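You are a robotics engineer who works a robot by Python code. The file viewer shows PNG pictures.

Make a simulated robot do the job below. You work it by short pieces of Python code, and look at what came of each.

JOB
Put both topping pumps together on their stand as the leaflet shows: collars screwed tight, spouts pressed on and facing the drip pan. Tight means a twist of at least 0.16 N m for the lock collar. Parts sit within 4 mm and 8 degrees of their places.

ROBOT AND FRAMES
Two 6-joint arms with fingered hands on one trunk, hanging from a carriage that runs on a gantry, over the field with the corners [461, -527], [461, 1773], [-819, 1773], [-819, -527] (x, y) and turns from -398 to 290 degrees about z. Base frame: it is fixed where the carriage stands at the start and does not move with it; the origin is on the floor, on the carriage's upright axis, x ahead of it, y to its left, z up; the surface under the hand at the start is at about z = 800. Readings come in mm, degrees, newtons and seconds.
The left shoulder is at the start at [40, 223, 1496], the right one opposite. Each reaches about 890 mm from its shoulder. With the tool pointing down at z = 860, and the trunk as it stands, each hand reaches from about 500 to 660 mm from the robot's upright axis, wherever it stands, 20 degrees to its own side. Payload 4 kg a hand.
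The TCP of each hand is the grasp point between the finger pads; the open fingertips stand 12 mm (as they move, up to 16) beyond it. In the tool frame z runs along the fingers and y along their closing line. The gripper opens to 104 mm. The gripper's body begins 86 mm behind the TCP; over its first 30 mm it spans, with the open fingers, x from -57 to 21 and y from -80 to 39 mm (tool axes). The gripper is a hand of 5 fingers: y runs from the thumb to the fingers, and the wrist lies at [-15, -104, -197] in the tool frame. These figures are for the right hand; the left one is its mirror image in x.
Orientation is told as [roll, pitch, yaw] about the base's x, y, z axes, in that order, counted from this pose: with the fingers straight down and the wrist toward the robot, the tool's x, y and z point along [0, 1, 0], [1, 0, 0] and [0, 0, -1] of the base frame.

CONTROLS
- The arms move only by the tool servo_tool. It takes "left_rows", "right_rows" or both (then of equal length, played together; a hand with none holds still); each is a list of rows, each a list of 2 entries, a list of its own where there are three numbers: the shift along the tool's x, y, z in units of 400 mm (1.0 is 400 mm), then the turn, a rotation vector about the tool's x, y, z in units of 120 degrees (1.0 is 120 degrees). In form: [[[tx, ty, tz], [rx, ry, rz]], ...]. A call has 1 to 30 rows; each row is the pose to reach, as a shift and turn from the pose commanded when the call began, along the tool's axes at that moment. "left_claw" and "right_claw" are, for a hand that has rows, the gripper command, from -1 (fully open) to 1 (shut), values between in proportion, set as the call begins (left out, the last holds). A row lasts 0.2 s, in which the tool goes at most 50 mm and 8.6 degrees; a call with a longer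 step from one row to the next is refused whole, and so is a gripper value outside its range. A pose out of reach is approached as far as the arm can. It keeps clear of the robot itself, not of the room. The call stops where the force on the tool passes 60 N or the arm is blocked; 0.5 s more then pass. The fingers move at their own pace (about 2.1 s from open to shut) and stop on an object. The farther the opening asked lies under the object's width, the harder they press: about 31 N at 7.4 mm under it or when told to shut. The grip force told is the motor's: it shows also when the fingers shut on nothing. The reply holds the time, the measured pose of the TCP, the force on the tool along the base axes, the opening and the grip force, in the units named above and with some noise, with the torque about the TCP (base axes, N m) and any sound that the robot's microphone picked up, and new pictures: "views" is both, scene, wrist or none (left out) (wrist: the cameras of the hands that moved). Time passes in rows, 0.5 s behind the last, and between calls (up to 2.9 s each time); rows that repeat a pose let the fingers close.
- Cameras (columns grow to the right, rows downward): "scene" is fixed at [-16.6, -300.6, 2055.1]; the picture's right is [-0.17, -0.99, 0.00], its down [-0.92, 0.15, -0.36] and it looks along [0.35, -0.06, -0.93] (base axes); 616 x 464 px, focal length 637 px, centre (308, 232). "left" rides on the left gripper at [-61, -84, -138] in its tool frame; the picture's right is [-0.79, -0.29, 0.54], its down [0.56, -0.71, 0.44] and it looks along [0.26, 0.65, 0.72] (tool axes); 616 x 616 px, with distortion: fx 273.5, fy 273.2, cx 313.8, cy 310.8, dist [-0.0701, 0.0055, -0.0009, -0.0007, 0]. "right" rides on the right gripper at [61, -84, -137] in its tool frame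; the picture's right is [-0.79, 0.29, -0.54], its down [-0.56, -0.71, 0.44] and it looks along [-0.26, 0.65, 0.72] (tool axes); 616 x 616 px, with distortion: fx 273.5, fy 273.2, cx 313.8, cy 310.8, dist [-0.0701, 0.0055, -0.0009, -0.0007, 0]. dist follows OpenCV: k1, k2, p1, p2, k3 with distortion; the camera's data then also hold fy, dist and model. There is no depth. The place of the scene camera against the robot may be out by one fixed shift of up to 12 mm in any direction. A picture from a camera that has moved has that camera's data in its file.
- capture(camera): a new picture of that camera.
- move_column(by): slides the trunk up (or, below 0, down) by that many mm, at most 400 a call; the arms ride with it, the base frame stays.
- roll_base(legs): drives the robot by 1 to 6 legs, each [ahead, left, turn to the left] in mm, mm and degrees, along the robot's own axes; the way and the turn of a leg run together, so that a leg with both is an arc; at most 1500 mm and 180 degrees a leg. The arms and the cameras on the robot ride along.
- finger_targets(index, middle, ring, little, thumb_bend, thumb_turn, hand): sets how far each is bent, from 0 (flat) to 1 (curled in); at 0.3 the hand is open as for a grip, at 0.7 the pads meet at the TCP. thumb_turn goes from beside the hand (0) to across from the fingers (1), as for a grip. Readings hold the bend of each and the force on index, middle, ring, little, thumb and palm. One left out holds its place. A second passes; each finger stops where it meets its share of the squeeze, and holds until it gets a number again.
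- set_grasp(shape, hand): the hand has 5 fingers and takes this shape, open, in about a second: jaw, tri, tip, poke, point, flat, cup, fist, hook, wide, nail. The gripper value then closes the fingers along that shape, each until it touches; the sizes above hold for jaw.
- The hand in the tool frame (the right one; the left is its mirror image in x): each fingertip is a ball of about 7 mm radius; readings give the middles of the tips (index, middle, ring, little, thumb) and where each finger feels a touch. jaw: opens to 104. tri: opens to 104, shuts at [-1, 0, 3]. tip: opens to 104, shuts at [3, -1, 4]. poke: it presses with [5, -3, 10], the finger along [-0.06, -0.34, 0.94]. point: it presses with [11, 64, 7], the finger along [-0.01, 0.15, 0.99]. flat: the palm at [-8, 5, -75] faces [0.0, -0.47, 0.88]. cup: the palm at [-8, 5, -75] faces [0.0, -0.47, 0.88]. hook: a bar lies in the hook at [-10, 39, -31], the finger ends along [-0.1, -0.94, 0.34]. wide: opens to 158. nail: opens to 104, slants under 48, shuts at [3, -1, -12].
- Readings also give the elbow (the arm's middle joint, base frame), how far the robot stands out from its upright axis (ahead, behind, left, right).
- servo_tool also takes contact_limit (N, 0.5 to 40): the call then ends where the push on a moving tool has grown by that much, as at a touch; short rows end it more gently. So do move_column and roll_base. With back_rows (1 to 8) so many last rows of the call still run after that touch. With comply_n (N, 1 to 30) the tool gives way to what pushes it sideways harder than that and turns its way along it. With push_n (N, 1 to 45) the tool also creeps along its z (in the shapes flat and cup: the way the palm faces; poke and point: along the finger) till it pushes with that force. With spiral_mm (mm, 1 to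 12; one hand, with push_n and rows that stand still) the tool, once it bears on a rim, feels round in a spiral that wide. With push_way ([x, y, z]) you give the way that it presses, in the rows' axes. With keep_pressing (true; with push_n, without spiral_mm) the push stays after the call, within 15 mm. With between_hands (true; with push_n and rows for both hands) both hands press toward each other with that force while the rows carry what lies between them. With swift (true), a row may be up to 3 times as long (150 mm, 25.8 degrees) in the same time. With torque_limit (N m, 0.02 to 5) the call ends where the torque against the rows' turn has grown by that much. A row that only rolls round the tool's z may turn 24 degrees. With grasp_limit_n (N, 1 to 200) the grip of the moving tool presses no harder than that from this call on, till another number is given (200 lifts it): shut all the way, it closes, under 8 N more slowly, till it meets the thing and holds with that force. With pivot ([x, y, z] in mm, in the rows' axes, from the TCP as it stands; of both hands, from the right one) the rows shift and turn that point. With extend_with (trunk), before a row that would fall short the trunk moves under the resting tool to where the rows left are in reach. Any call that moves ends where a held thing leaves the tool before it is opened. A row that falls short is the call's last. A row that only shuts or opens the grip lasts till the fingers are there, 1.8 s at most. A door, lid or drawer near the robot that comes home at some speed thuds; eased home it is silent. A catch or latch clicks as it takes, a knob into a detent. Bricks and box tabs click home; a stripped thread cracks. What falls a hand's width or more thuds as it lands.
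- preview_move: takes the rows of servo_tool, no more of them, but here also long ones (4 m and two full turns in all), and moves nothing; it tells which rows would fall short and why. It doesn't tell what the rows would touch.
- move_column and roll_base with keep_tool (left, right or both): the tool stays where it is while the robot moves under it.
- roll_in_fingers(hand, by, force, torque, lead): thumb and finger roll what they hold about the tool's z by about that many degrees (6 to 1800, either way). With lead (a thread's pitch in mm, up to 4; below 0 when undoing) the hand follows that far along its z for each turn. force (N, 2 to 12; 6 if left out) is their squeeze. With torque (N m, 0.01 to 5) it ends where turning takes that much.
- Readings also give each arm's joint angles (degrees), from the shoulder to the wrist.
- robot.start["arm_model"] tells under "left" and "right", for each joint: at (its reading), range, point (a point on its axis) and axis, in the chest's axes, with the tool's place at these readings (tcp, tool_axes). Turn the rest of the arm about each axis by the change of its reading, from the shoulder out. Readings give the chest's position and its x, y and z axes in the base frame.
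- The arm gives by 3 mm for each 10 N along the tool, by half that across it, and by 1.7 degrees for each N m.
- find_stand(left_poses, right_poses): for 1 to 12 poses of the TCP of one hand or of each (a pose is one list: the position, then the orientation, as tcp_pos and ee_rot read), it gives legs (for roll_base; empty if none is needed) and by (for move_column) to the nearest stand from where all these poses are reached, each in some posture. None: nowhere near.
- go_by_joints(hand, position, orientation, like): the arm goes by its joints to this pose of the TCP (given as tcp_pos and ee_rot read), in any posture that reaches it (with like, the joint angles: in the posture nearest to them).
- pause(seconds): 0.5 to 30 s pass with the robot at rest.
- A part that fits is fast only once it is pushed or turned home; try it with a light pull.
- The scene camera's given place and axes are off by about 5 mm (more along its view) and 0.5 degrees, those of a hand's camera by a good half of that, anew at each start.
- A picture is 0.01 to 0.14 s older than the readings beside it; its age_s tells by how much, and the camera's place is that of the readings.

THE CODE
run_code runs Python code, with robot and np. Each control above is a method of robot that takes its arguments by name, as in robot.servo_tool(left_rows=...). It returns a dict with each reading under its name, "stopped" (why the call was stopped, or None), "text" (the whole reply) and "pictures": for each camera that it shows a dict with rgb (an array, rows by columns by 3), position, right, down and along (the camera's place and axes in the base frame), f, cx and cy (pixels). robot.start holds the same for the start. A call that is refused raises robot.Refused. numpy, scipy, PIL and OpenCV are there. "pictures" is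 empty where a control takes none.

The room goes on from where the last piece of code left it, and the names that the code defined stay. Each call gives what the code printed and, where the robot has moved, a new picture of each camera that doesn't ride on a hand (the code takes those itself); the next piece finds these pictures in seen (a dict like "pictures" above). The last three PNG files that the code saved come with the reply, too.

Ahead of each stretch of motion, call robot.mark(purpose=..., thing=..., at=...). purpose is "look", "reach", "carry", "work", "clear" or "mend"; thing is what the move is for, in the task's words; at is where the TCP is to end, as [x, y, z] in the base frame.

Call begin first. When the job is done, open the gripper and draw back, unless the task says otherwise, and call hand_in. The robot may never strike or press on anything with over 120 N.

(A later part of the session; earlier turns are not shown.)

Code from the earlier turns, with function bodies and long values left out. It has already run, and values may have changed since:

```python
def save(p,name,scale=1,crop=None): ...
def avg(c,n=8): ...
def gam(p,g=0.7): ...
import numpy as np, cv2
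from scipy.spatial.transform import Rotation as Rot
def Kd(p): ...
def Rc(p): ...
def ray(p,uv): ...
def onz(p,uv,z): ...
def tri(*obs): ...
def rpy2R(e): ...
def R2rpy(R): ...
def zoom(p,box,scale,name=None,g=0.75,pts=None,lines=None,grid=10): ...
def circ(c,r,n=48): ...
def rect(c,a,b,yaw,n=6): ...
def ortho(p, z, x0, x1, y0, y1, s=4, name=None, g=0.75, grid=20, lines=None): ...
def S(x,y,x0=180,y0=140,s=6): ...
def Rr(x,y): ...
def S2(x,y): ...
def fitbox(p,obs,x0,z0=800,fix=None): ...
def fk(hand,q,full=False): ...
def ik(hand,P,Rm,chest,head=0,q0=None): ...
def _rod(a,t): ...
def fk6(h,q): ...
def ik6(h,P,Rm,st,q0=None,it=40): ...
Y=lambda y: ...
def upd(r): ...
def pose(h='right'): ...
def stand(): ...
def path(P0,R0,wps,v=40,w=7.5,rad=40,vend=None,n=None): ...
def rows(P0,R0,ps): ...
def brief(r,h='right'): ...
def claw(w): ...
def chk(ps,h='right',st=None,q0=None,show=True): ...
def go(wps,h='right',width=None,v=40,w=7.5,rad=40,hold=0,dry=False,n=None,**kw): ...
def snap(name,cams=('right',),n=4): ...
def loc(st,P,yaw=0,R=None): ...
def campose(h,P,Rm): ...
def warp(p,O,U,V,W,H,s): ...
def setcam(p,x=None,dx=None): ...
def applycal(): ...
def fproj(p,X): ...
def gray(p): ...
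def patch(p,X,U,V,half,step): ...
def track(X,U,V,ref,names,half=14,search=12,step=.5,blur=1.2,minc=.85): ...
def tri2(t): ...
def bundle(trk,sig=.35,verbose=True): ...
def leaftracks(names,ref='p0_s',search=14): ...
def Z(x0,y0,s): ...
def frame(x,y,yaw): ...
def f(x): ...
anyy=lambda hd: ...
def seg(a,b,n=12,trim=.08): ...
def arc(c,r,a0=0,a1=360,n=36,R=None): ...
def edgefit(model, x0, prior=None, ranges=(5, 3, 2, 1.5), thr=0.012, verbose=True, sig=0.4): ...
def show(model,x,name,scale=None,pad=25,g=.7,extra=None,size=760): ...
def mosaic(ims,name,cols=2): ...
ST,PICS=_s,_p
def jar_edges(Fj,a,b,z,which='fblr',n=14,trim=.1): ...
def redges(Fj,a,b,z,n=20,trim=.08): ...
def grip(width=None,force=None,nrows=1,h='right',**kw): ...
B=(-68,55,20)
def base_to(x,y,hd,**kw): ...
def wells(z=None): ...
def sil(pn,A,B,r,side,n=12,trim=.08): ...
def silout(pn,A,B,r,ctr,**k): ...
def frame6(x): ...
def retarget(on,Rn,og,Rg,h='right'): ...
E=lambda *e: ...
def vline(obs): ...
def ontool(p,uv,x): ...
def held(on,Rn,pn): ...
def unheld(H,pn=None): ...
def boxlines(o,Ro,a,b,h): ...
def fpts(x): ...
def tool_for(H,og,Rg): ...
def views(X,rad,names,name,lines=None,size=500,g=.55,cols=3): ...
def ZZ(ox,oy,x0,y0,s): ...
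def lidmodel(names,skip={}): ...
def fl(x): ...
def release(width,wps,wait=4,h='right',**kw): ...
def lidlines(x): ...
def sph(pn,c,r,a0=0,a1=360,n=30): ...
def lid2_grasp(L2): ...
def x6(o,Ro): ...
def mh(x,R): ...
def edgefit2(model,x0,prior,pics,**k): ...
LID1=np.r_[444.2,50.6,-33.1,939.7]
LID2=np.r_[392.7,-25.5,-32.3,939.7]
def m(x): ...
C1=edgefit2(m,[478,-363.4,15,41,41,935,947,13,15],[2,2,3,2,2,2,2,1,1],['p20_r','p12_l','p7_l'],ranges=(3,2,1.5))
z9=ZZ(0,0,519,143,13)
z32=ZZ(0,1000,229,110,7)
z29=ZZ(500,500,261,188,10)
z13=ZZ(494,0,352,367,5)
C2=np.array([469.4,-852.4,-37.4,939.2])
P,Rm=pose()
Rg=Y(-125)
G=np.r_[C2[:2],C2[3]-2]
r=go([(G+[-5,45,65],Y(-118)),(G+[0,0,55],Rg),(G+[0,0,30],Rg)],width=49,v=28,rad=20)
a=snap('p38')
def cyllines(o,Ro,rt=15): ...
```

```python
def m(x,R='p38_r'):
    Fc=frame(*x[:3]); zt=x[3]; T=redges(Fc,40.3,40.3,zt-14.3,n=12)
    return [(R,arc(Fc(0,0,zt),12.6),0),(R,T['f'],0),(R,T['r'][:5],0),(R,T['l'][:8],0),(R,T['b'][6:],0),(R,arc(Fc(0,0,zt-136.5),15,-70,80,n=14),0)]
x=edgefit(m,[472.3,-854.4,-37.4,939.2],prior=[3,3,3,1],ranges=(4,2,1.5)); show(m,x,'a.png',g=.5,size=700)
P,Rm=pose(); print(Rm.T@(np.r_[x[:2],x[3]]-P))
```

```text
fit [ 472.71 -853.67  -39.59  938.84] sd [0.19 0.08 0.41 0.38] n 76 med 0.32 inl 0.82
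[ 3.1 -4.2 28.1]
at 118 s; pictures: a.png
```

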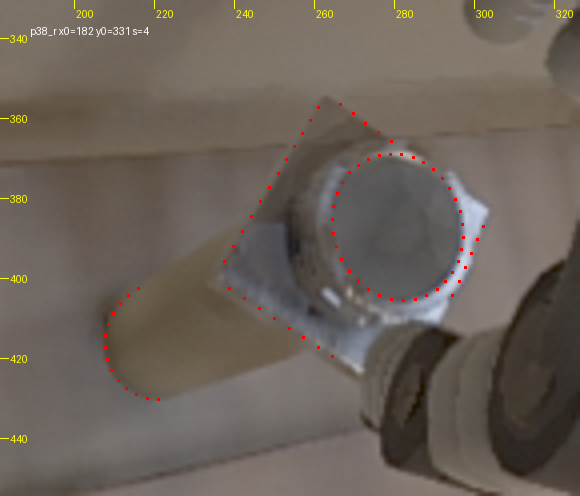

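```python
C2=x.copy(); Rg=Y(-125.2); G=np.r_[C2[:2],C2[3]]-Rg@np.array([-0.7,-1,-2.0])
r=go([(G+[0,0,20],Rg),(G,Rg)],v=10,rad=6)
r=grip(force=20,nrows=2); print(r['right_fingertips'])
a=snap('p39'); HC=held(np.r_[C2[:2],C2[3]],E(0,0,C2[2]),'p39_r')
zoom(a,(180,260,430,500),4,'b.png',grid=50,lines=cyllines(*unheld(HC)),g=.5)
```

```text
t=118.9 right pos [475.4, -854.5, 937.1] rot [0.4, -0.1, -125.2] F [0.2, -1.1, 0.1] T [0.01, 0.01, -0.01] w 48.7 g 0.0 ff [0.1, 0.1, 0.1, 0.1, 0.1, 0.1]
   right joints allow a turn about the tool's z of : [10.0, -160.0]
t=121.0 right pos [475.5, -854.6, 937.4] rot [0.4, -0.1, -125.2] F [0.7, 0.0, 0.7] T [0.0, 0.01, 0.0] w 23.7 g 13.8 ff [5.4, 8.1, 0.0, 0.0, 12.5, 0.0]
   left_mean force : [-0.03, -0.01, 0.2]
   right_mean force : [-0.01, -0.12, 0.34]
   right_touch : [[3.9, 11.6, 3.4], [-9.2, 13.0, 3.4], None, None, [-1.7, -15.1, 2.8]]
   right joints allow a turn about the tool's z of : [10.0, -160.0]
[[7.1, 16.2, 2.9], [-9.5, 17.6, 4.7], [-26.1, -6.8, -61.2], [-41.8, -10.4, -67.1], [0.3, -20.7, 2.5]]
at 121 s; pictures: scene, b.png
```

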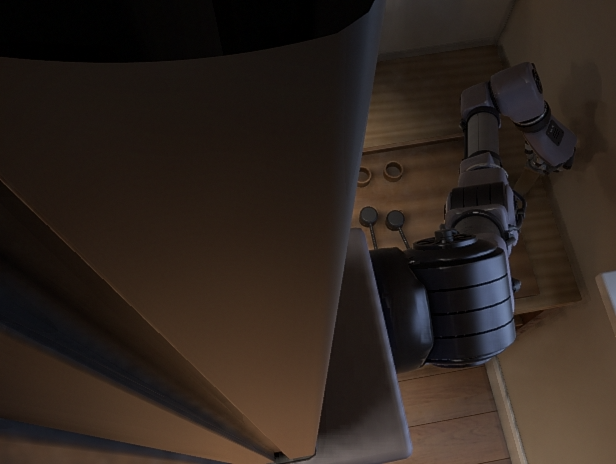

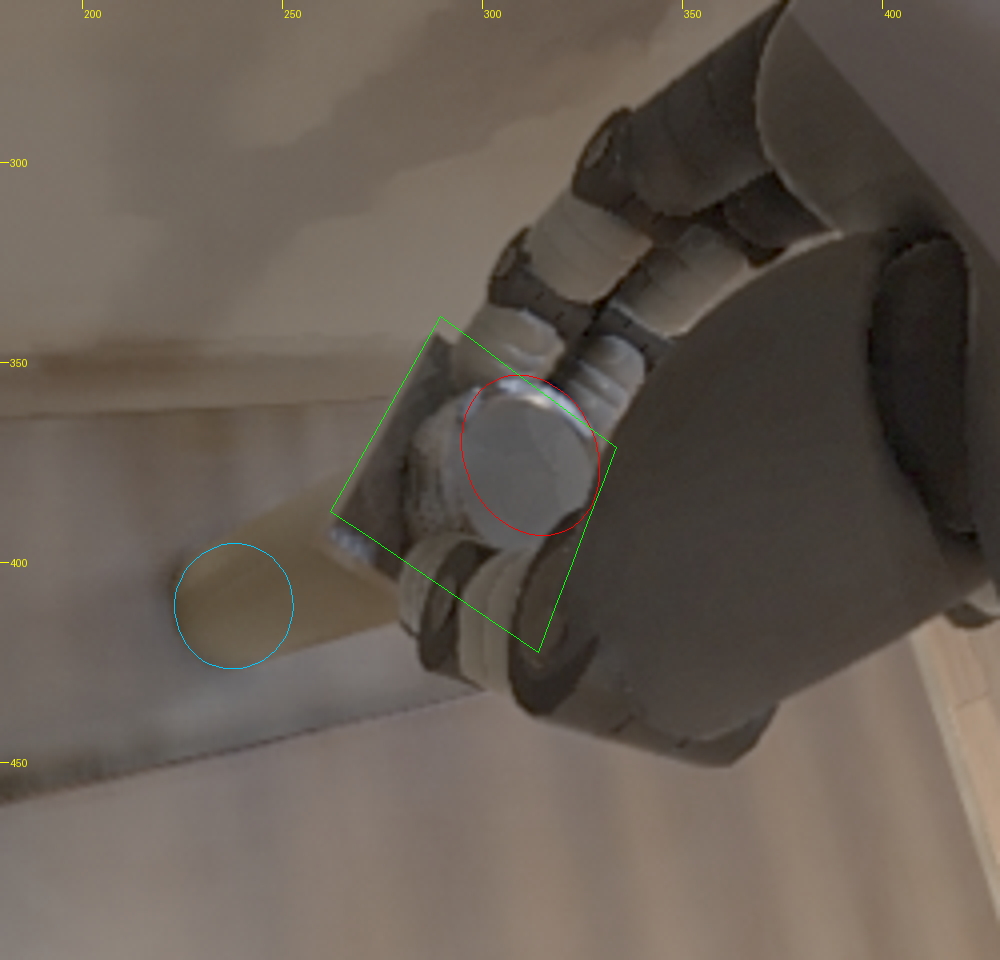

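```python
robot.mark(purpose='carry',thing='pump cylinder',at=[444,51,958])
P,Rm=pose()
wps=[(P+[0,10,45],None),((455,-760,1040),Y(-85)),((440,-670,1100),Y(-40))]
e,mar,_=chk(path(P,Rm,wps,v=35)); assert e<1
r=go(wps,v=35); snap('p40')
r=base_to(*B); snap('p41',('right','left'))
def mh(x,R):
    Fc=frame6(x[:6]); Rl=E(*x[3:6]); T=redges(Fc,40.3,40.3,-14.3,n=12)
    return [(R,arc(x[:3],12.6,n=40,R=Rl),0),(R,T['f'],0),(R,T['l'][:4],0)]+[(R,sil(R,Fc(0,0,-70),Fc(0,0,-134),15,s),0) for s in (1,-1)]+[(R,arc(Fc(0,0,-136.5),15,-40,90,n=14,R=Rl),0)]
o,Ro=unheld(HC); P,Rm=pose()
x=edgefit(lambda x:mh(x,'p41_r'),x6(o+Rm@[-1,-3.5,0],Ro),prior=[3,3,1,3,3,3],ranges=(4,2,1.5)); show(lambda x:mh(x,'p41_r'),x,'a.png',g=.7,size=800)
HC=held(x[:3],E(*x[3:6]),'p41_r'); print(HC[0])
```

```text
chk right rows 15 err 0.0 margin (17, 14) qend [-17.1  34.7 126.7   2.2 -84.2  58.4] elbow ymin -654.0 xmax 257.0 zmin 1191.0
t=124.5 right pos [436.9, -668.6, 1099.4] rot [0.3, -0.2, -39.9] F [-0.5, -0.1, -1.1] T [0.01, -0.01, -0.01] w 19.7 g 20.0 ff [7.1, 11.8, 0.1, 0.0, 17.7, 0.1]
   right_touch : [[4.0, 12.1, 3.8], [-8.2, 14.5, 3.5], None, None, [-2.3, -15.5, 2.5]]
   right joints allow a turn about the tool's z of : [50.0, -20.0]
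stand [ -67.9   58.9 1496.1   19.7] None
t=126.7 right pos [434.0, -221.3, 1099.2] rot [0.2, 0.0, -20.1] F [-0.3, -0.5, -1.6] T [-0.01, 0.02, 0.03] w 20.7 g 20.0 ff [7.8, 12.5, 0.0, 0.0, 18.7, 0.0]
   right_touch : [[4.2, 13.0, 4.2], [-9.2, 13.5, 3.4], None, None, [-1.1, -16.6, 3.0]]
fit [ 430.61 -222.11 1104.05   -1.75   -1.53   67.95] sd [0.18 0.23 0.43 0.1  0.08 0.4 ] n 67 med 0.36 inl 0.82
[-1.9 -2.9 -4.9]
at 127 s; pictures: scene, a.png
```

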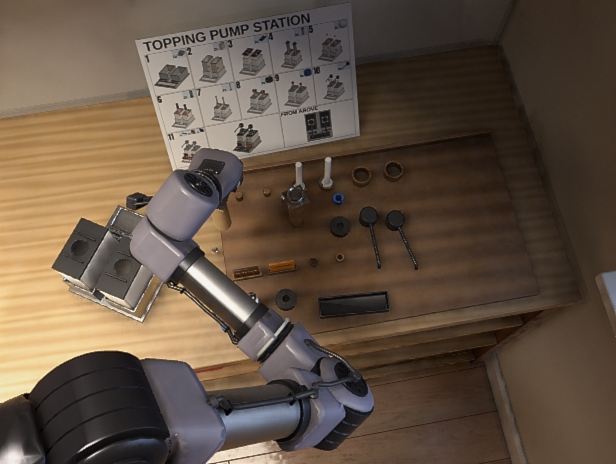

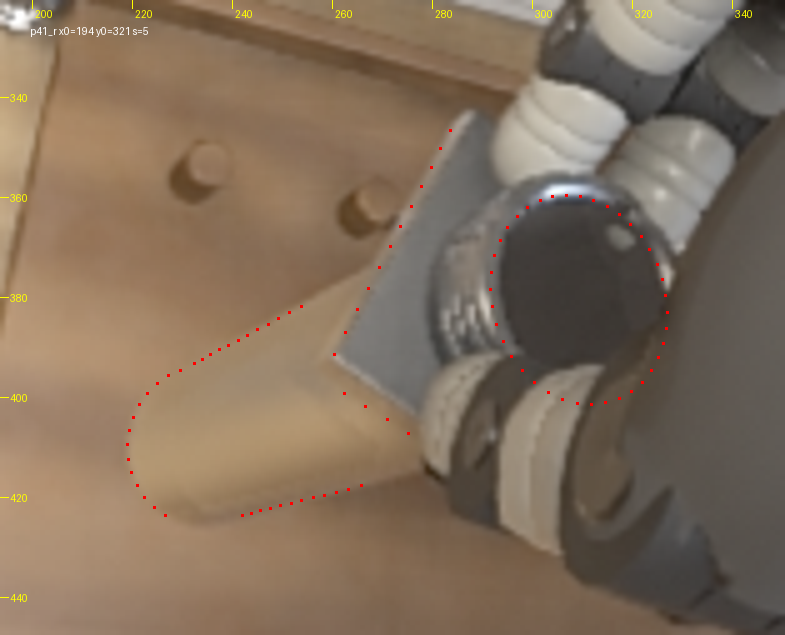

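```python
P,Rm=pose(); HC=held(P+Rm@[-2,-2,-2.5],E(-1.3,-1.2,67.5),'p41_r')
Pg,Rg=tool_for(HC,np.r_[LID1[:2],1092],E(0,0,LID1[2]+180)); print(Pg,R2rpy(Rg))
wps=[(Pg+[0,-25,8],E(0,0,-8)@Rg),(Pg,Rg)]
e,mar,_=chk(path(P,Rm,wps)); assert e<1
r=go(wps)
a,l=snap('p42',('right','left'))
Lr=cyllines(*unheld(HC))+[circ(np.r_[LID1[:2],LID1[3]],16)]
zoom(a,(150,300,400,520),4.5,'b.png',grid=50,lines=Lr,g=.9); zoom(l,(340,40,520,280),5,'c.png',grid=20,lines=Lr,g=.8)
```

```text
[ 443.5   53.3 1089.4] [-0.9  1.3 59.3]
chk right rows 13 err 0.0 margin (16, 12) qend [  9.5  -7.3 114.1  14.4 -94.9 -35.6] elbow ymin -327.0 xmax 112.0 zmin 1153.0
t=130.4 right pos [443.2, 53.3, 1088.6] rot [-1.0, 1.2, 59.3] F [-0.8, 0.0, -0.9] T [0.03, -0.01, 0.02] w 19.8 g 19.7 ff [8.1, 12.5, 0.1, 0.0, 18.3, 0.1]
   right_touch : [[4.2, 11.6, 3.5], [-9.0, 12.3, 3.6], None, None, [-1.4, -15.8, 2.8]]
   right joints allow a turn about the tool's z of : [10.0, -50.0]
at 130 s; pictures: scene, b.png, c.png
```

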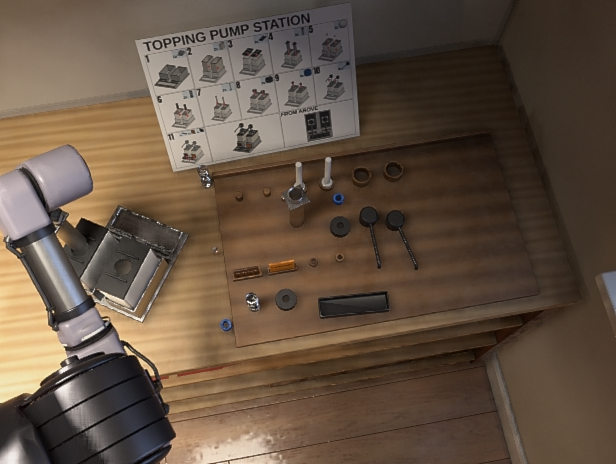

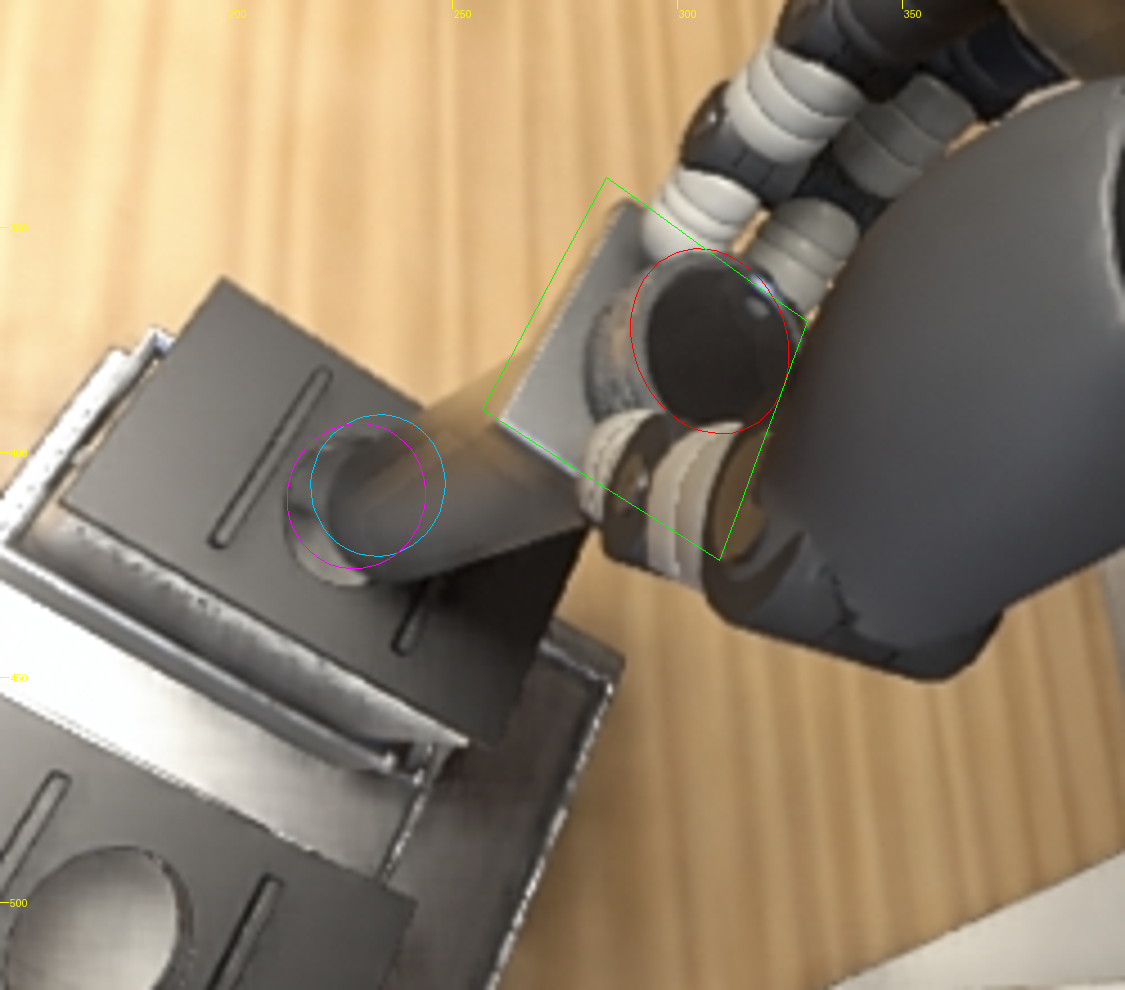

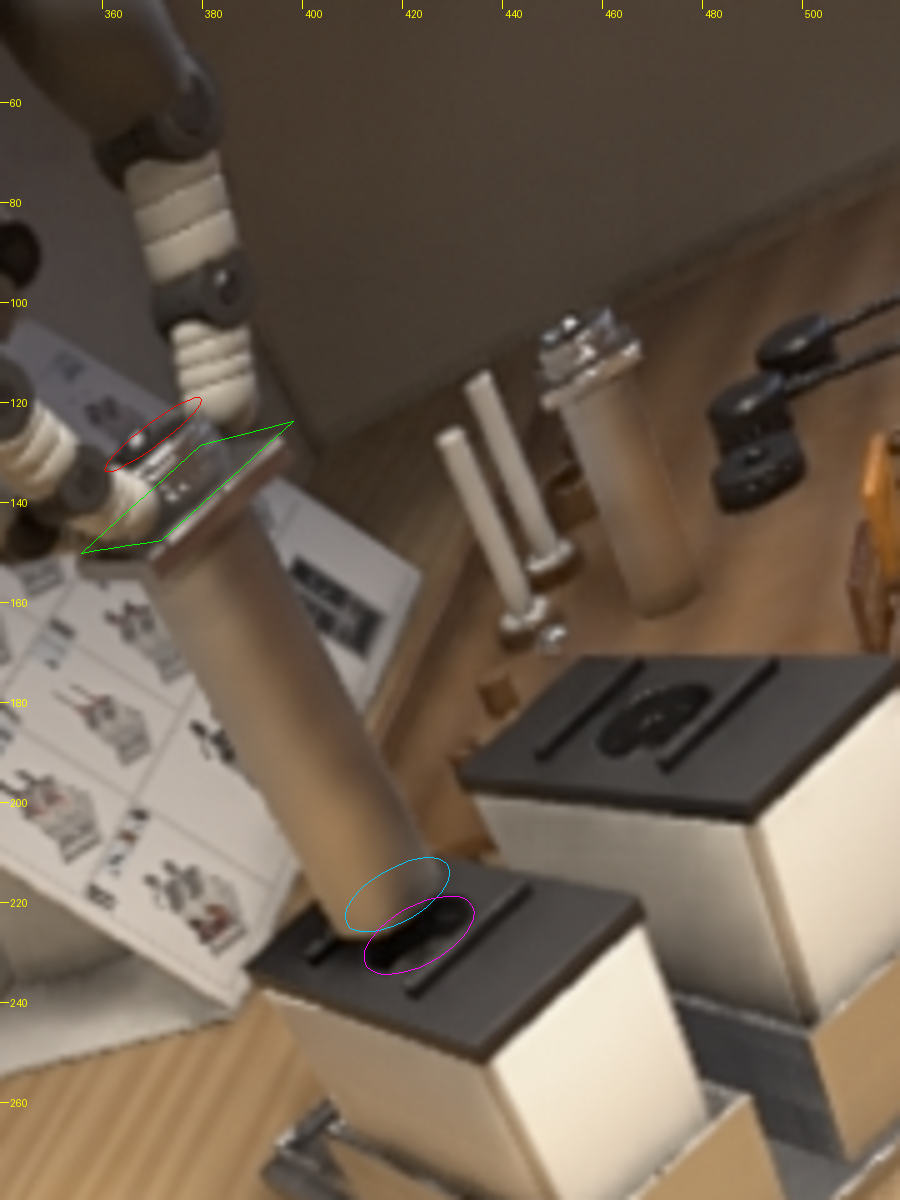

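```python
def edgefit2(model,x0,prior,pics,cp=None,**k):
    n=len(x0)
    def mm(y):
        for i,pn in enumerate(pics):
            PICS[pn]['dx']=y[n+6*i:n+6*i+6].copy(); setcam(PICS[pn])
        return model(y[:n])
    pr=np.concatenate([[1,1,1,.3,.3,.3] if pn.endswith('r') else [.7,.7,.7,.2,.2,.2] for pn in pics])
    y=edgefit(mm,np.r_[x0,np.concatenate([PICS[pn].get('dx',np.zeros(6))*0 for pn in pics])],prior=np.r_[prior,pr],verbose=False,**k); mm(y)
    with np.printoptions(precision=2): print('fit',y[:n],'\n  cams',y[n:])
    return y[:n]
def lid_edges(pn,L,ks,hole=None):
    F1=frame(*L[:3]); A=redges(F1,110,58,L[3],n=14); Ab=redges(F1,110,58,L[3]-6.3,n=14); o=[]
    for k in ks.split():
        sl=slice(None)
        if ':' in k: k,i0,i1=k.split(':'); sl=slice(int(i0),int(i1))
        o.append((pn,(Ab if k.isupper() else A)[k.lower()][sl],0))
    if hole: o.append((pn,arc(F1(0,0,L[3]),16,*hole,n=int((hole[1]-hole[0])/12)),0))
    return o
def m(x,R='p42_r',L='p42_l'):
    Fc=frame6(x[:6]); Rl=E(*x[3:6]); T=redges(Fc,40.3,40.3,-14.3,n=12); Tb=redges(Fc,40.3,40.3,-19,n=12); rt=x[6]; Lc=x[7]
    A=np.r_[x[8:11],939.7]; Bq=np.r_[x[11:14],939.7]
    o=[(R,arc(x[:3],12.6,-120,60,n=20,R=Rl),0),(R,T['f'],0),(R,T['l'][:5],0)]+[(R,sil(R,Fc(0,0,-70),Fc(0,0,-130),rt,s),0) for s in (1,-1)]+[(R,arc(Fc(0,0,-Lc),rt,-30,100,n=14,R=Rl),0)]
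    o+=[(L,sil(L,Fc(0,0,-30),Fc(0,0,-132),rt,s,n=20),0) for s in (1,-1)]+[(L,arc(Fc(0,0,-Lc),rt,-120,20,n=14,R=Rl),0),(L,Tb['f'],0)]
    o+=lid_edges(R,A,'b l:7:14 R f:0:7',(170,290))+lid_edges(R,Bq,'l f:0:8',(0,360))+lid_edges(L,A,'L B f:0:4 r:7:14')+lid_edges(L,Bq,'L B f r',(0,360))
    return o
o,Ro=unheld(HC)
x0=np.r_[x6(o+[1,-1,-2],E(0,0,147)),15,136.5,LID1[:3],LID2[:3]]; x0[3:5]=[0,1.2]
x=edgefit2(m,x0,[3,3,2,2,2,2,.5,1,.7,.7,.4,.7,.7,.4],['p42_r','p42_l'],ranges=(6,4,3,2,1.5)); show(m,x,'a.png',g=.8,size=900)
bot=frame6(x[:6])(0,0,-x[7]); print('bottom',bot,'off',bot[:2]-x[8:10])
```

```text
fit [ 446.51   49.55 1093.49   -0.17    1.5   145.47   15.51  141.39  444.05   49.96  -33.21  392.59  -25.91  -32.19] 
  cams [ 1.83 -0.63  0.4  -0.29  0.11 -0.29  0.49  1.09 -0.44 -0.19  0.06 -0.01]
bottom [449.8  47.8 952.1] off [ 5.7 -2.2]
at 130 s; pictures: a.png
```

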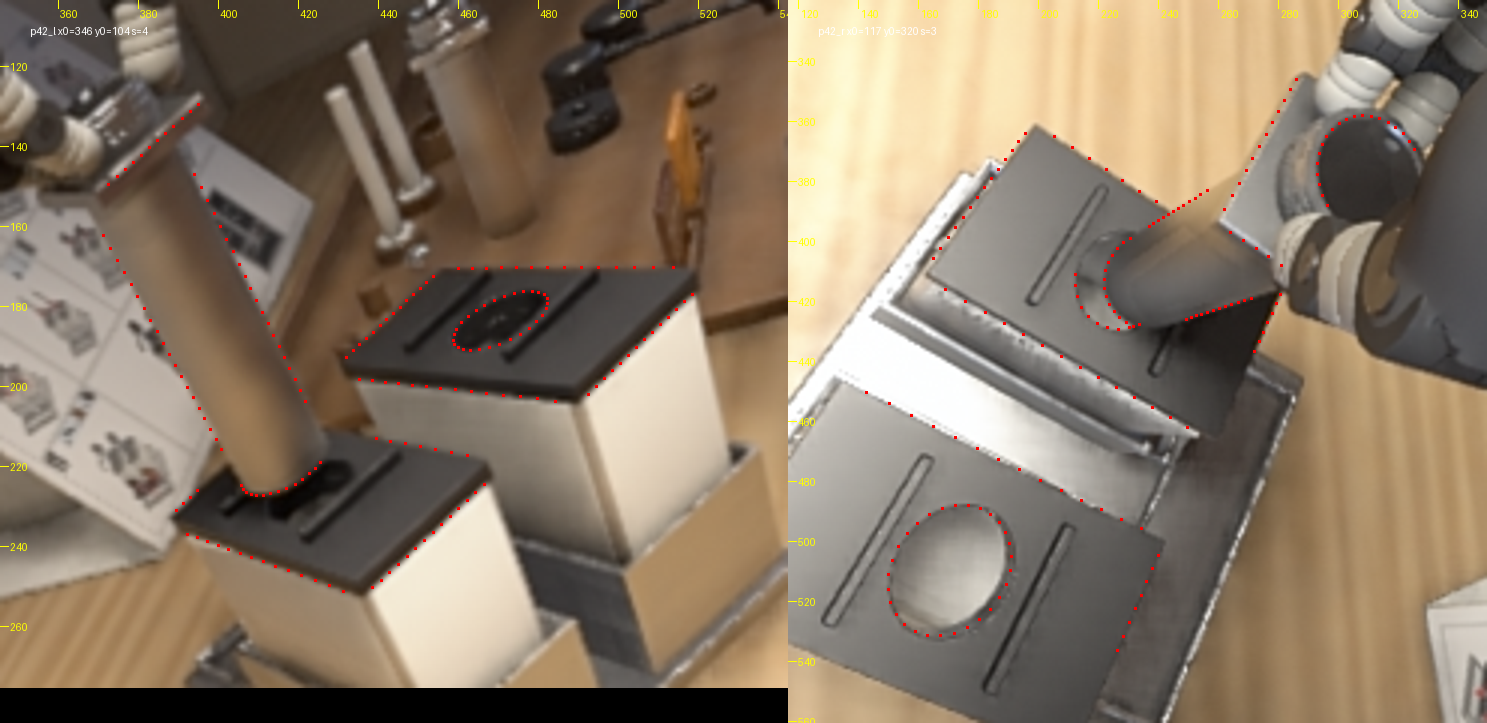

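```python
m_=m
def m(x):
    o=m_(x); o[9]=('p42_l',redges(frame6(x[:6]),40.3,40.3,-14.3,n=12)['f'],0); return o
x0=x.copy(); x0[2]-=4; x0[7]=137; x0[6]=15; x0[8:]=np.r_[LID1[:3],LID2[:3]]; x0[:2]+=[.5,1]
x=edgefit2(m,x0,[3,3,2,2,2,2,.5,1,.7,.7,.4,.7,.7,.4],['p42_r','p42_l'],ranges=(4,3,2,1.5)); show(m,x,'a.png',g=.8,size=900)
bot=frame6(x[:6])(0,0,-x[7]); print('bottom',bot,'off',bot[:2]-x[8:10])
```

```text
fit [ 447.83   49.69 1089.18    0.12    1.19  143.54   15.56  137.31  444.41   49.86  -33.1   393.    -26.08  -32.09] 
  cams [-0.1  -0.22  0.07 -0.39 -0.24 -0.05 -0.4   0.82 -1.05 -0.11  0.03  0.01]
bottom [450.   47.8 951.9] off [ 5.6 -2.1]
at 130 s; pictures: a.png
```

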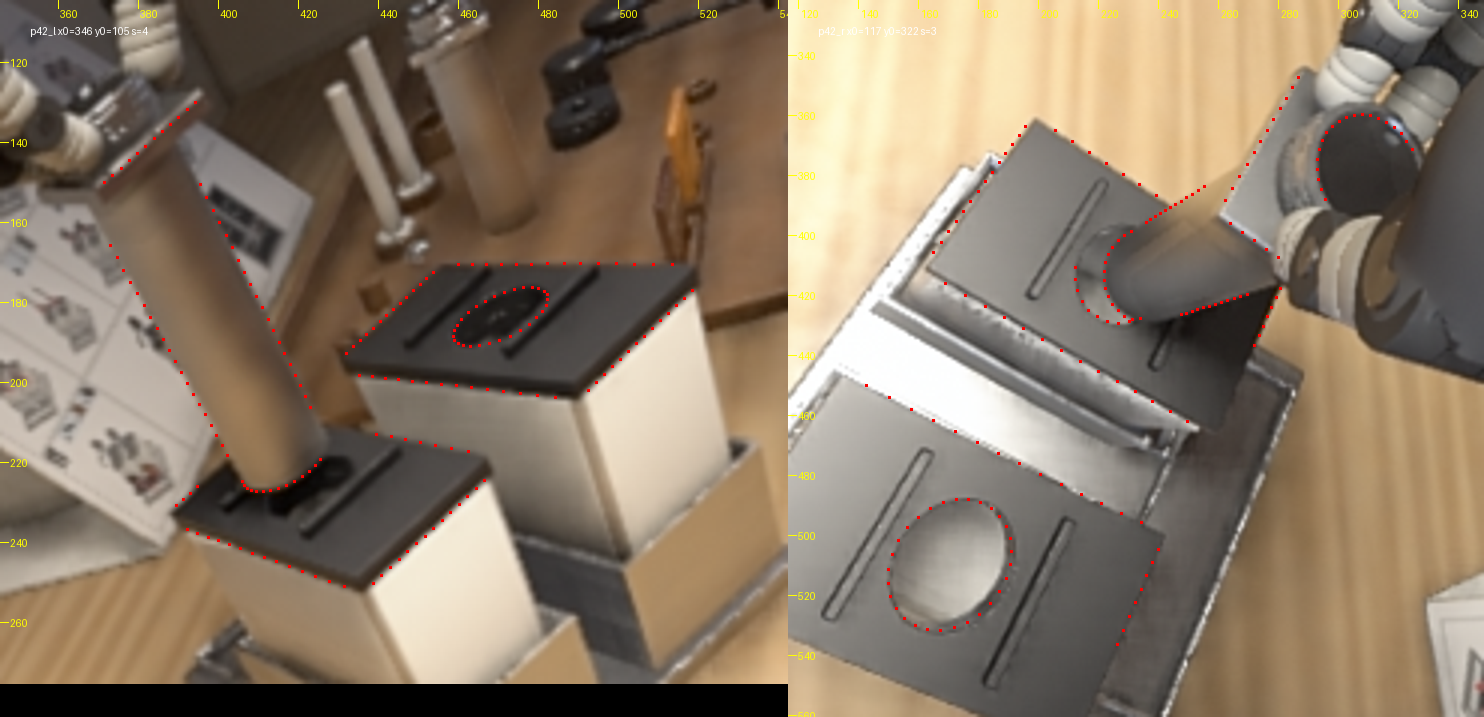

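```python
Rn=E(x[3],x[4],144.5)
Pg,Rg=retarget(bot,Rn,np.r_[x[8:10],bot[2]],E(0,0,LID1[2]+180)); print(Pg,R2rpy(Rg))
P,Rm=pose()
ps=[((P+Pg)/2+[0,0,-1],Rot.from_matrix([Rm,Rg]).mean().as_matrix()),(Pg+[0,0,-3],Rg)]+[(Pg+[0,0,-k],Rg) for k in [6,10,14,18,24]+list(range(34,119,12))]
r=upd(robot.servo_tool(right_rows=rows(P,Rm,ps),contact_limit=3)); brief(r)
a,l=snap('p43',('right','left'))
zoom(a,(170,280,400,500),4.5,'b.png',grid=50,g=.9); zoom(l,(370,130,520,280),6,'c.png',grid=20,g=.8)
```

```text
[ 439.7   53.3 1088.8] [ 0.2  1.  61.7]
t=132.3 right pos [441.8, 53.1, 1077.1] rot [-0.1, 1.0, 61.6] F [-0.4, 0.3, -0.3] T [0.0, 0.0, 0.02] w 19.9 g 19.9 ff [7.8, 13.2, 0.0, 0.1, 19.3, 0.0]
   STOPPED: stopped in row 7 (right hand): the force on the tool changed by as much as was asked; the commanded pose now lies on the row's line, as far along as the tool got
   right_touch : [[4.2, 12.2, 4.7], [-8.9, 14.0, 3.7], None, None, [-2.0, -15.0, 3.1]]
   right joints allow a turn about the tool's z of : [10.0, -50.0]
   stopped in row 7 (right hand) : the force on the tool changed by as much as was asked; the commanded pose now lies on the row's line, as far along as the tool got
at 132 s; pictures: scene, b.png, c.png
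```

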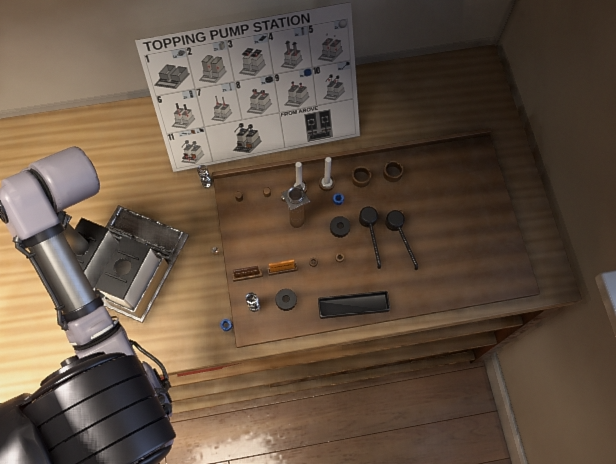

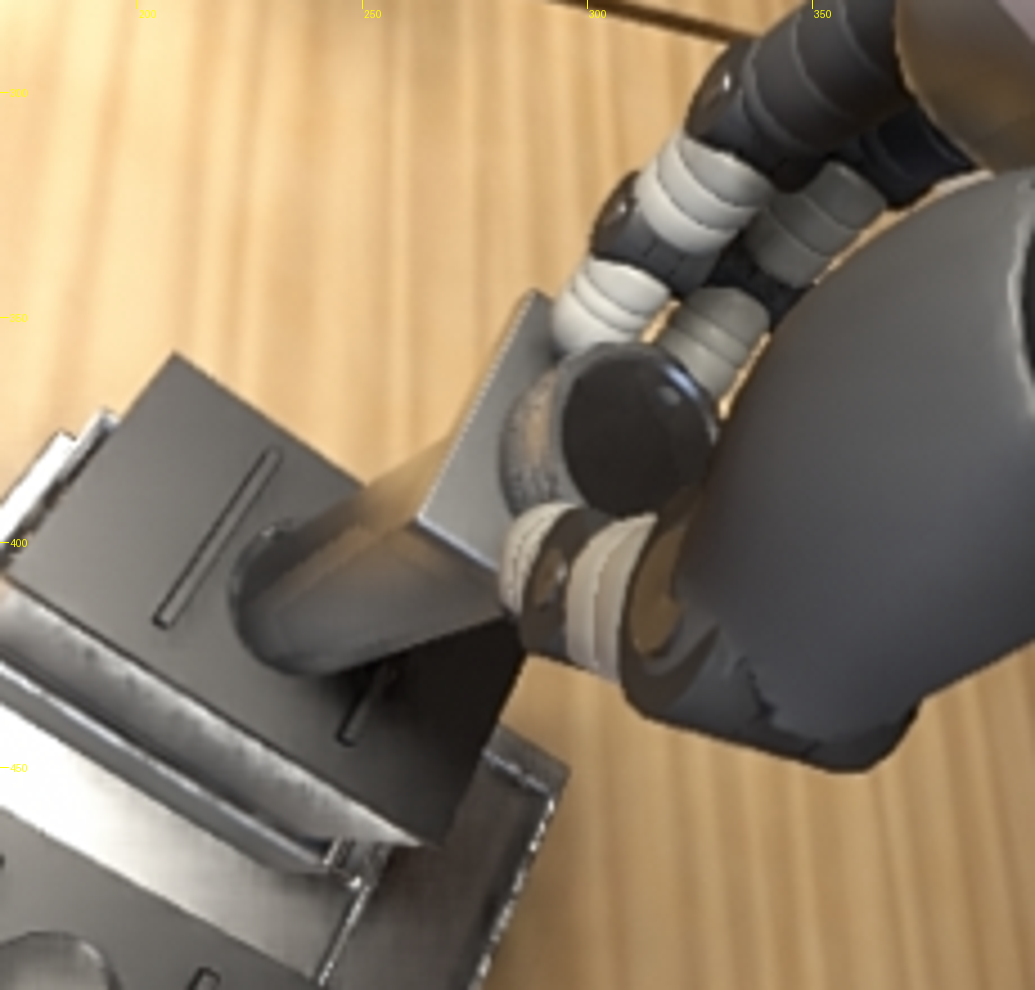

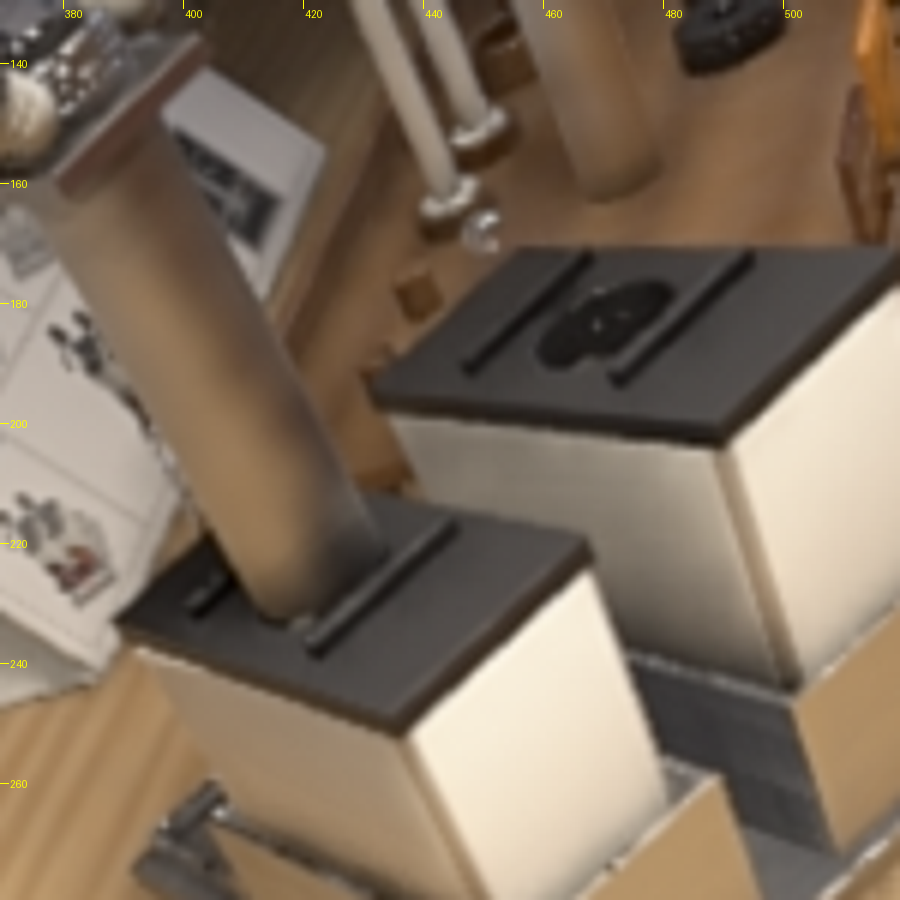

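```python
def mcyl(x,R,L,bottom=True,z0=-70):
    Fc=frame6(x[:6]); Rl=E(*x[3:6]); T=redges(Fc,40.3,40.3,-14.3,n=12); rt=x[6]; Lc=x[7]
    A=np.r_[x[8:11],939.7]; Bq=np.r_[x[11:14],939.7]
    o=[(R,arc(x[:3],12.6,-120,60,n=20,R=Rl),0),(R,T['f'],0),(R,T['l'][:5],0)]+[(R,sil(R,Fc(0,0,-70),Fc(0,0,-130),rt,s),0) for s in (1,-1)]+[(R,arc(Fc(0,0,-Lc),rt,-30,100,n=14,R=Rl),0)]
    o+=[(L,sil(L,Fc(0,0,-30),Fc(0,0,-132),rt,s,n=20),0) for s in (1,-1)]+[(L,arc(Fc(0,0,-Lc),rt,-120,20,n=14,R=Rl),0),(L,T['f'],0)]
    o+=lid_edges(R,A,'b l:7:14 R f:0:7')+lid_edges(R,Bq,'l f:0:8',(0,360))+lid_edges(L,A,'L B f:0:4 r:7:14')+lid_edges(L,Bq,'L B f r',(0,360))
    return o
m=lambda x:mcyl(x,'p43_r','p43_l')
x0=np.r_[LID1[0]+2,LID1[1]-.5,1077.3,0,0,147,15.5,137.3,LID1[:3],LID2[:3]]
x=edgefit2(m,x0,[3,3,2,2,2,2,.3,.5,.7,.7,.4,.7,.7,.4],['p43_r','p43_l'],ranges=(4,3,2,1.5)); show(m,x,'a.png',g=.8,size=900)
bot=frame6(x[:6])(0,0,-x[7]); print('bottom',bot,'off',bot[:2]-x[8:10])
```

```text
fit [ 445.94   50.29 1076.94    0.96    0.48  148.25   15.62  137.18  444.63   49.96  -32.88  392.86  -25.95  -32.17] 
  cams [-0.25  0.52 -0.19 -0.05 -0.26  0.14 -0.59  0.76 -1.15 -0.11  0.01  0.01]
bottom [445.7  47.7 939.8] off [ 1.1 -2.2]
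at 132 s; pictures: a.png
```

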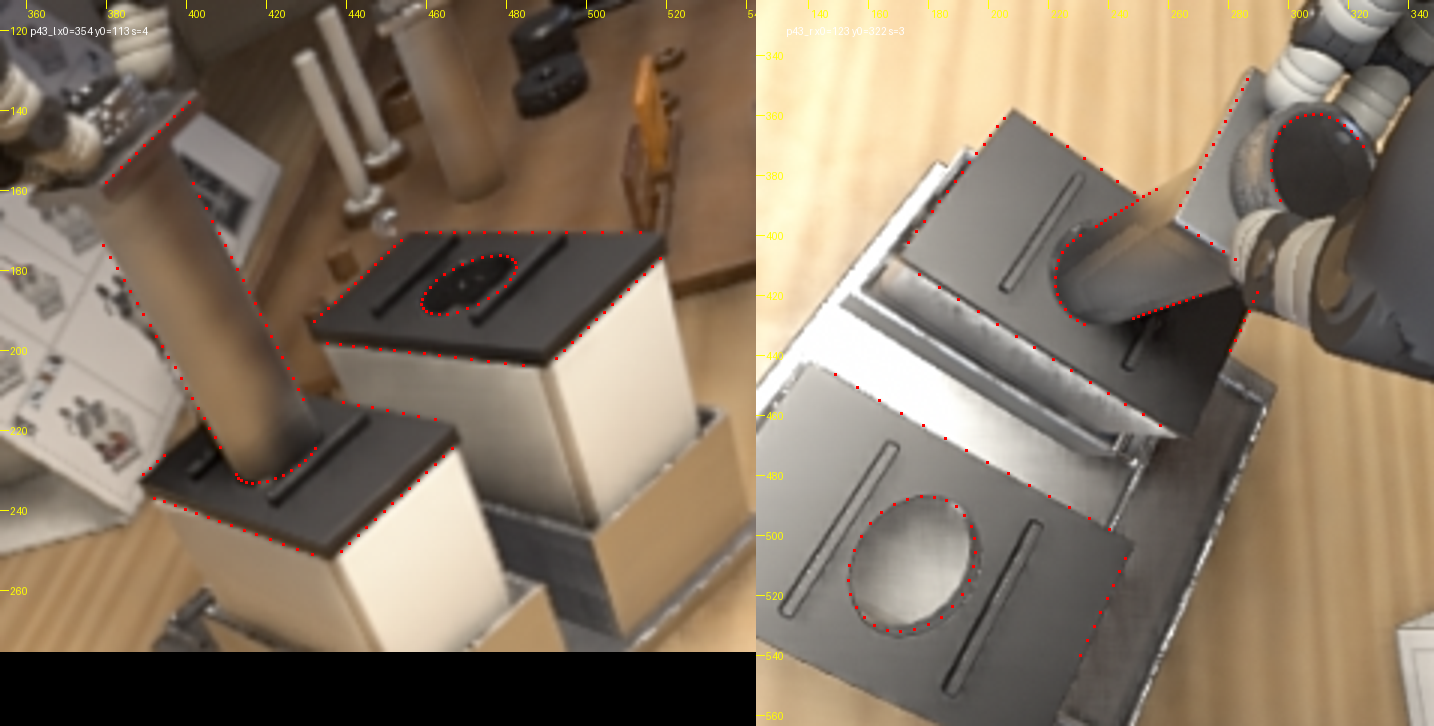

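```python
robot.mark(purpose='mend',thing='pump cylinder',at=[442,53,970])
Pg,Rg=retarget(bot,E(x[3],x[4],147.5),np.r_[x[8:10],bot[2]],E(0,0,LID1[2]+180)); print(Pg,R2rpy(Rg))
P,Rm=pose()
ps=[(P+[0,0,2.5],Rm),(Pg+[0,0,2.5],Rg),(Pg+[0,0,2],Rg)]+[(Pg+[0,0,-k],Rg) for k in [0,2,5,9,14]+list(range(24,107,10))+[106]]
r=upd(robot.servo_tool(right_rows=rows(P,Rm,ps),contact_limit=3)); brief(r)
a,l=snap('p44',('right','left'))
zoom(a,(170,280,400,500),4.5,'b.png',grid=50,g=.9); zoom(l,(370,130,520,280),6,'c.png',grid=20,g=.8)
```

```text
[ 440.5   52.8 1077.2] [ 0.3  0.  61. ]
t=134.0 right pos [440.0, 51.6, 1076.4] rot [0.9, 0.3, 61.1] F [0.7, -0.1, 0.6] T [-0.01, 0.0, 0.01] w 19.8 g 20.1 ff [7.7, 13.3, 0.1, 0.0, 19.0, 0.0]
   STOPPED: stopped in row 6 (right hand): the force on the tool changed by as much as was asked; the commanded pose now lies on the row's line, as far along as the tool got
   right_touch : [[3.5, 11.7, 4.5], [-8.7, 15.3, 2.2], None, None, [-1.3, -15.3, 3.1]]
   right joints allow a turn about the tool's z of : [10.0, -50.0]
   stopped in row 6 (right hand) : the force on the tool changed by as much as was asked; the commanded pose now lies on the row's line, as far along as the tool got
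at 134 s; pictures: scene, b.png, c.png
```

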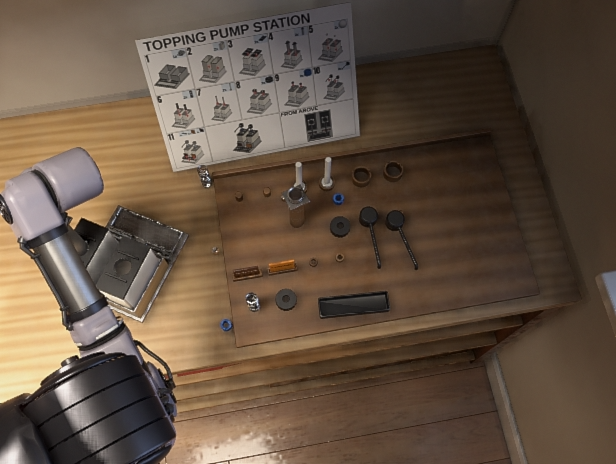

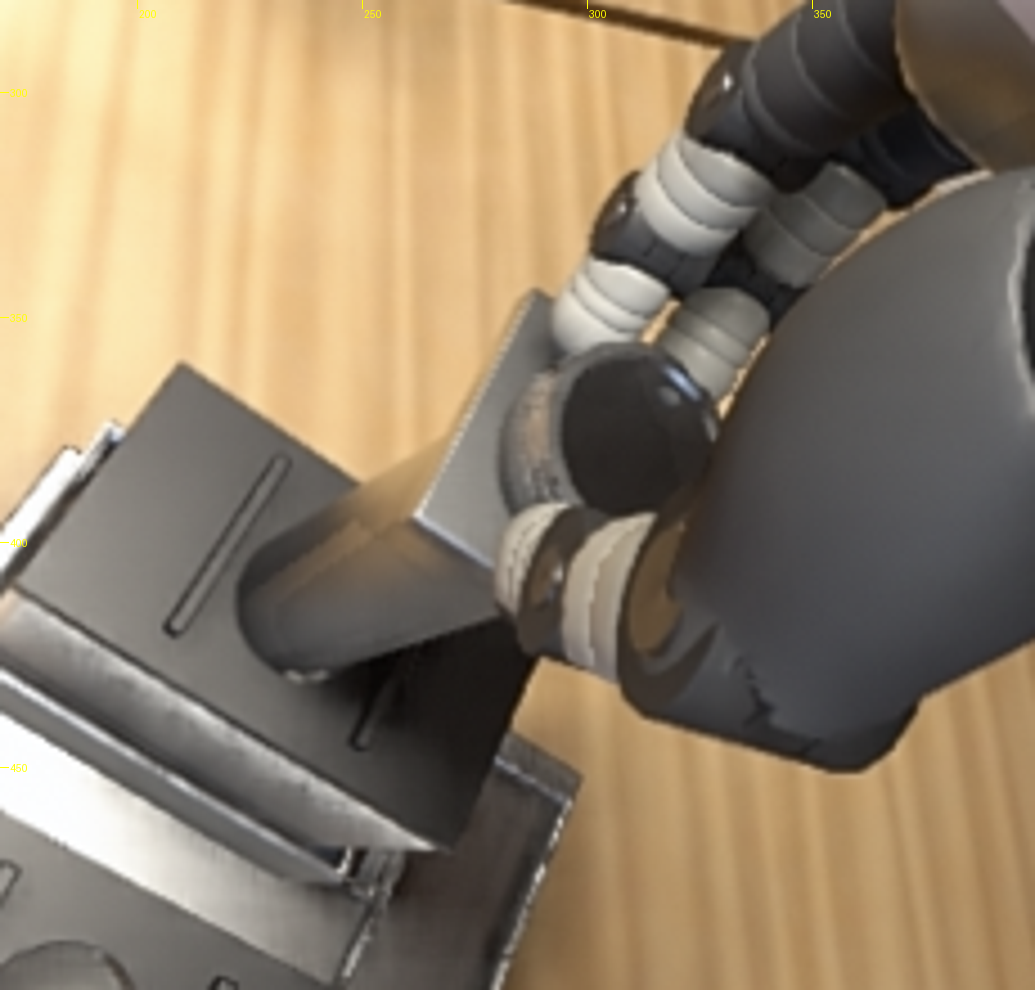

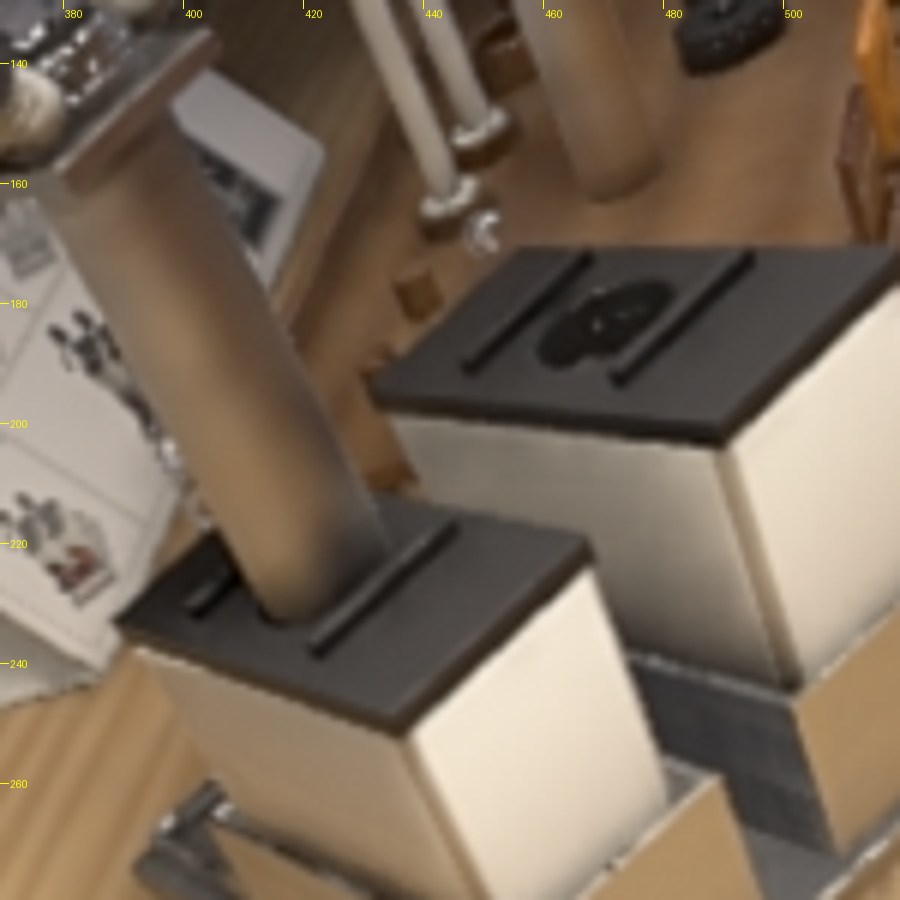

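```python
m=lambda x:mcyl(x,'p44_r','p44_l')
x0=np.r_[LID1[0],LID1[1],1076.8,0,0,147,15.5,137.3,LID1[:3],LID2[:3]]
x=edgefit2(m,x0,[3,3,2,2,2,2,.3,.5,.7,.7,.4,.7,.7,.4],['p44_r','p44_l'],ranges=(3,2,1.5))
bot=frame6(x[:6])(0,0,-x[7]); print('bottom',bot,'off',bot[:2]-x[8:10])
ims=[zoom(PICS['p43_r'],(210,385,260,440),12,g=.7),zoom(PICS['p44_r'],(210,385,260,440),12,g=.7),zoom(PICS['p44_r'],(210,385,260,440),12,g=.7,lines=[circ(bot,x[6]),circ(np.r_[x[8:10],939.7],16.5)]),zoom(PICS['p35_r'],(150,215,225,280),9,g=.6)]
mosaic(ims,'a.png')
```

```text
fit [ 444.16   48.53 1076.79   -0.43   -0.73  146.82   15.72  138.02  444.63   50.2   -32.88  392.93  -25.85  -31.91] 
  cams [-0.75  0.83 -0.68 -0.22 -0.26  0.11 -0.71  0.77 -0.95 -0.09 -0.01  0.03]
bottom [443.3  50.4 938.8] off [-1.4  0.2]
at 134 s; pictures: a.png
```

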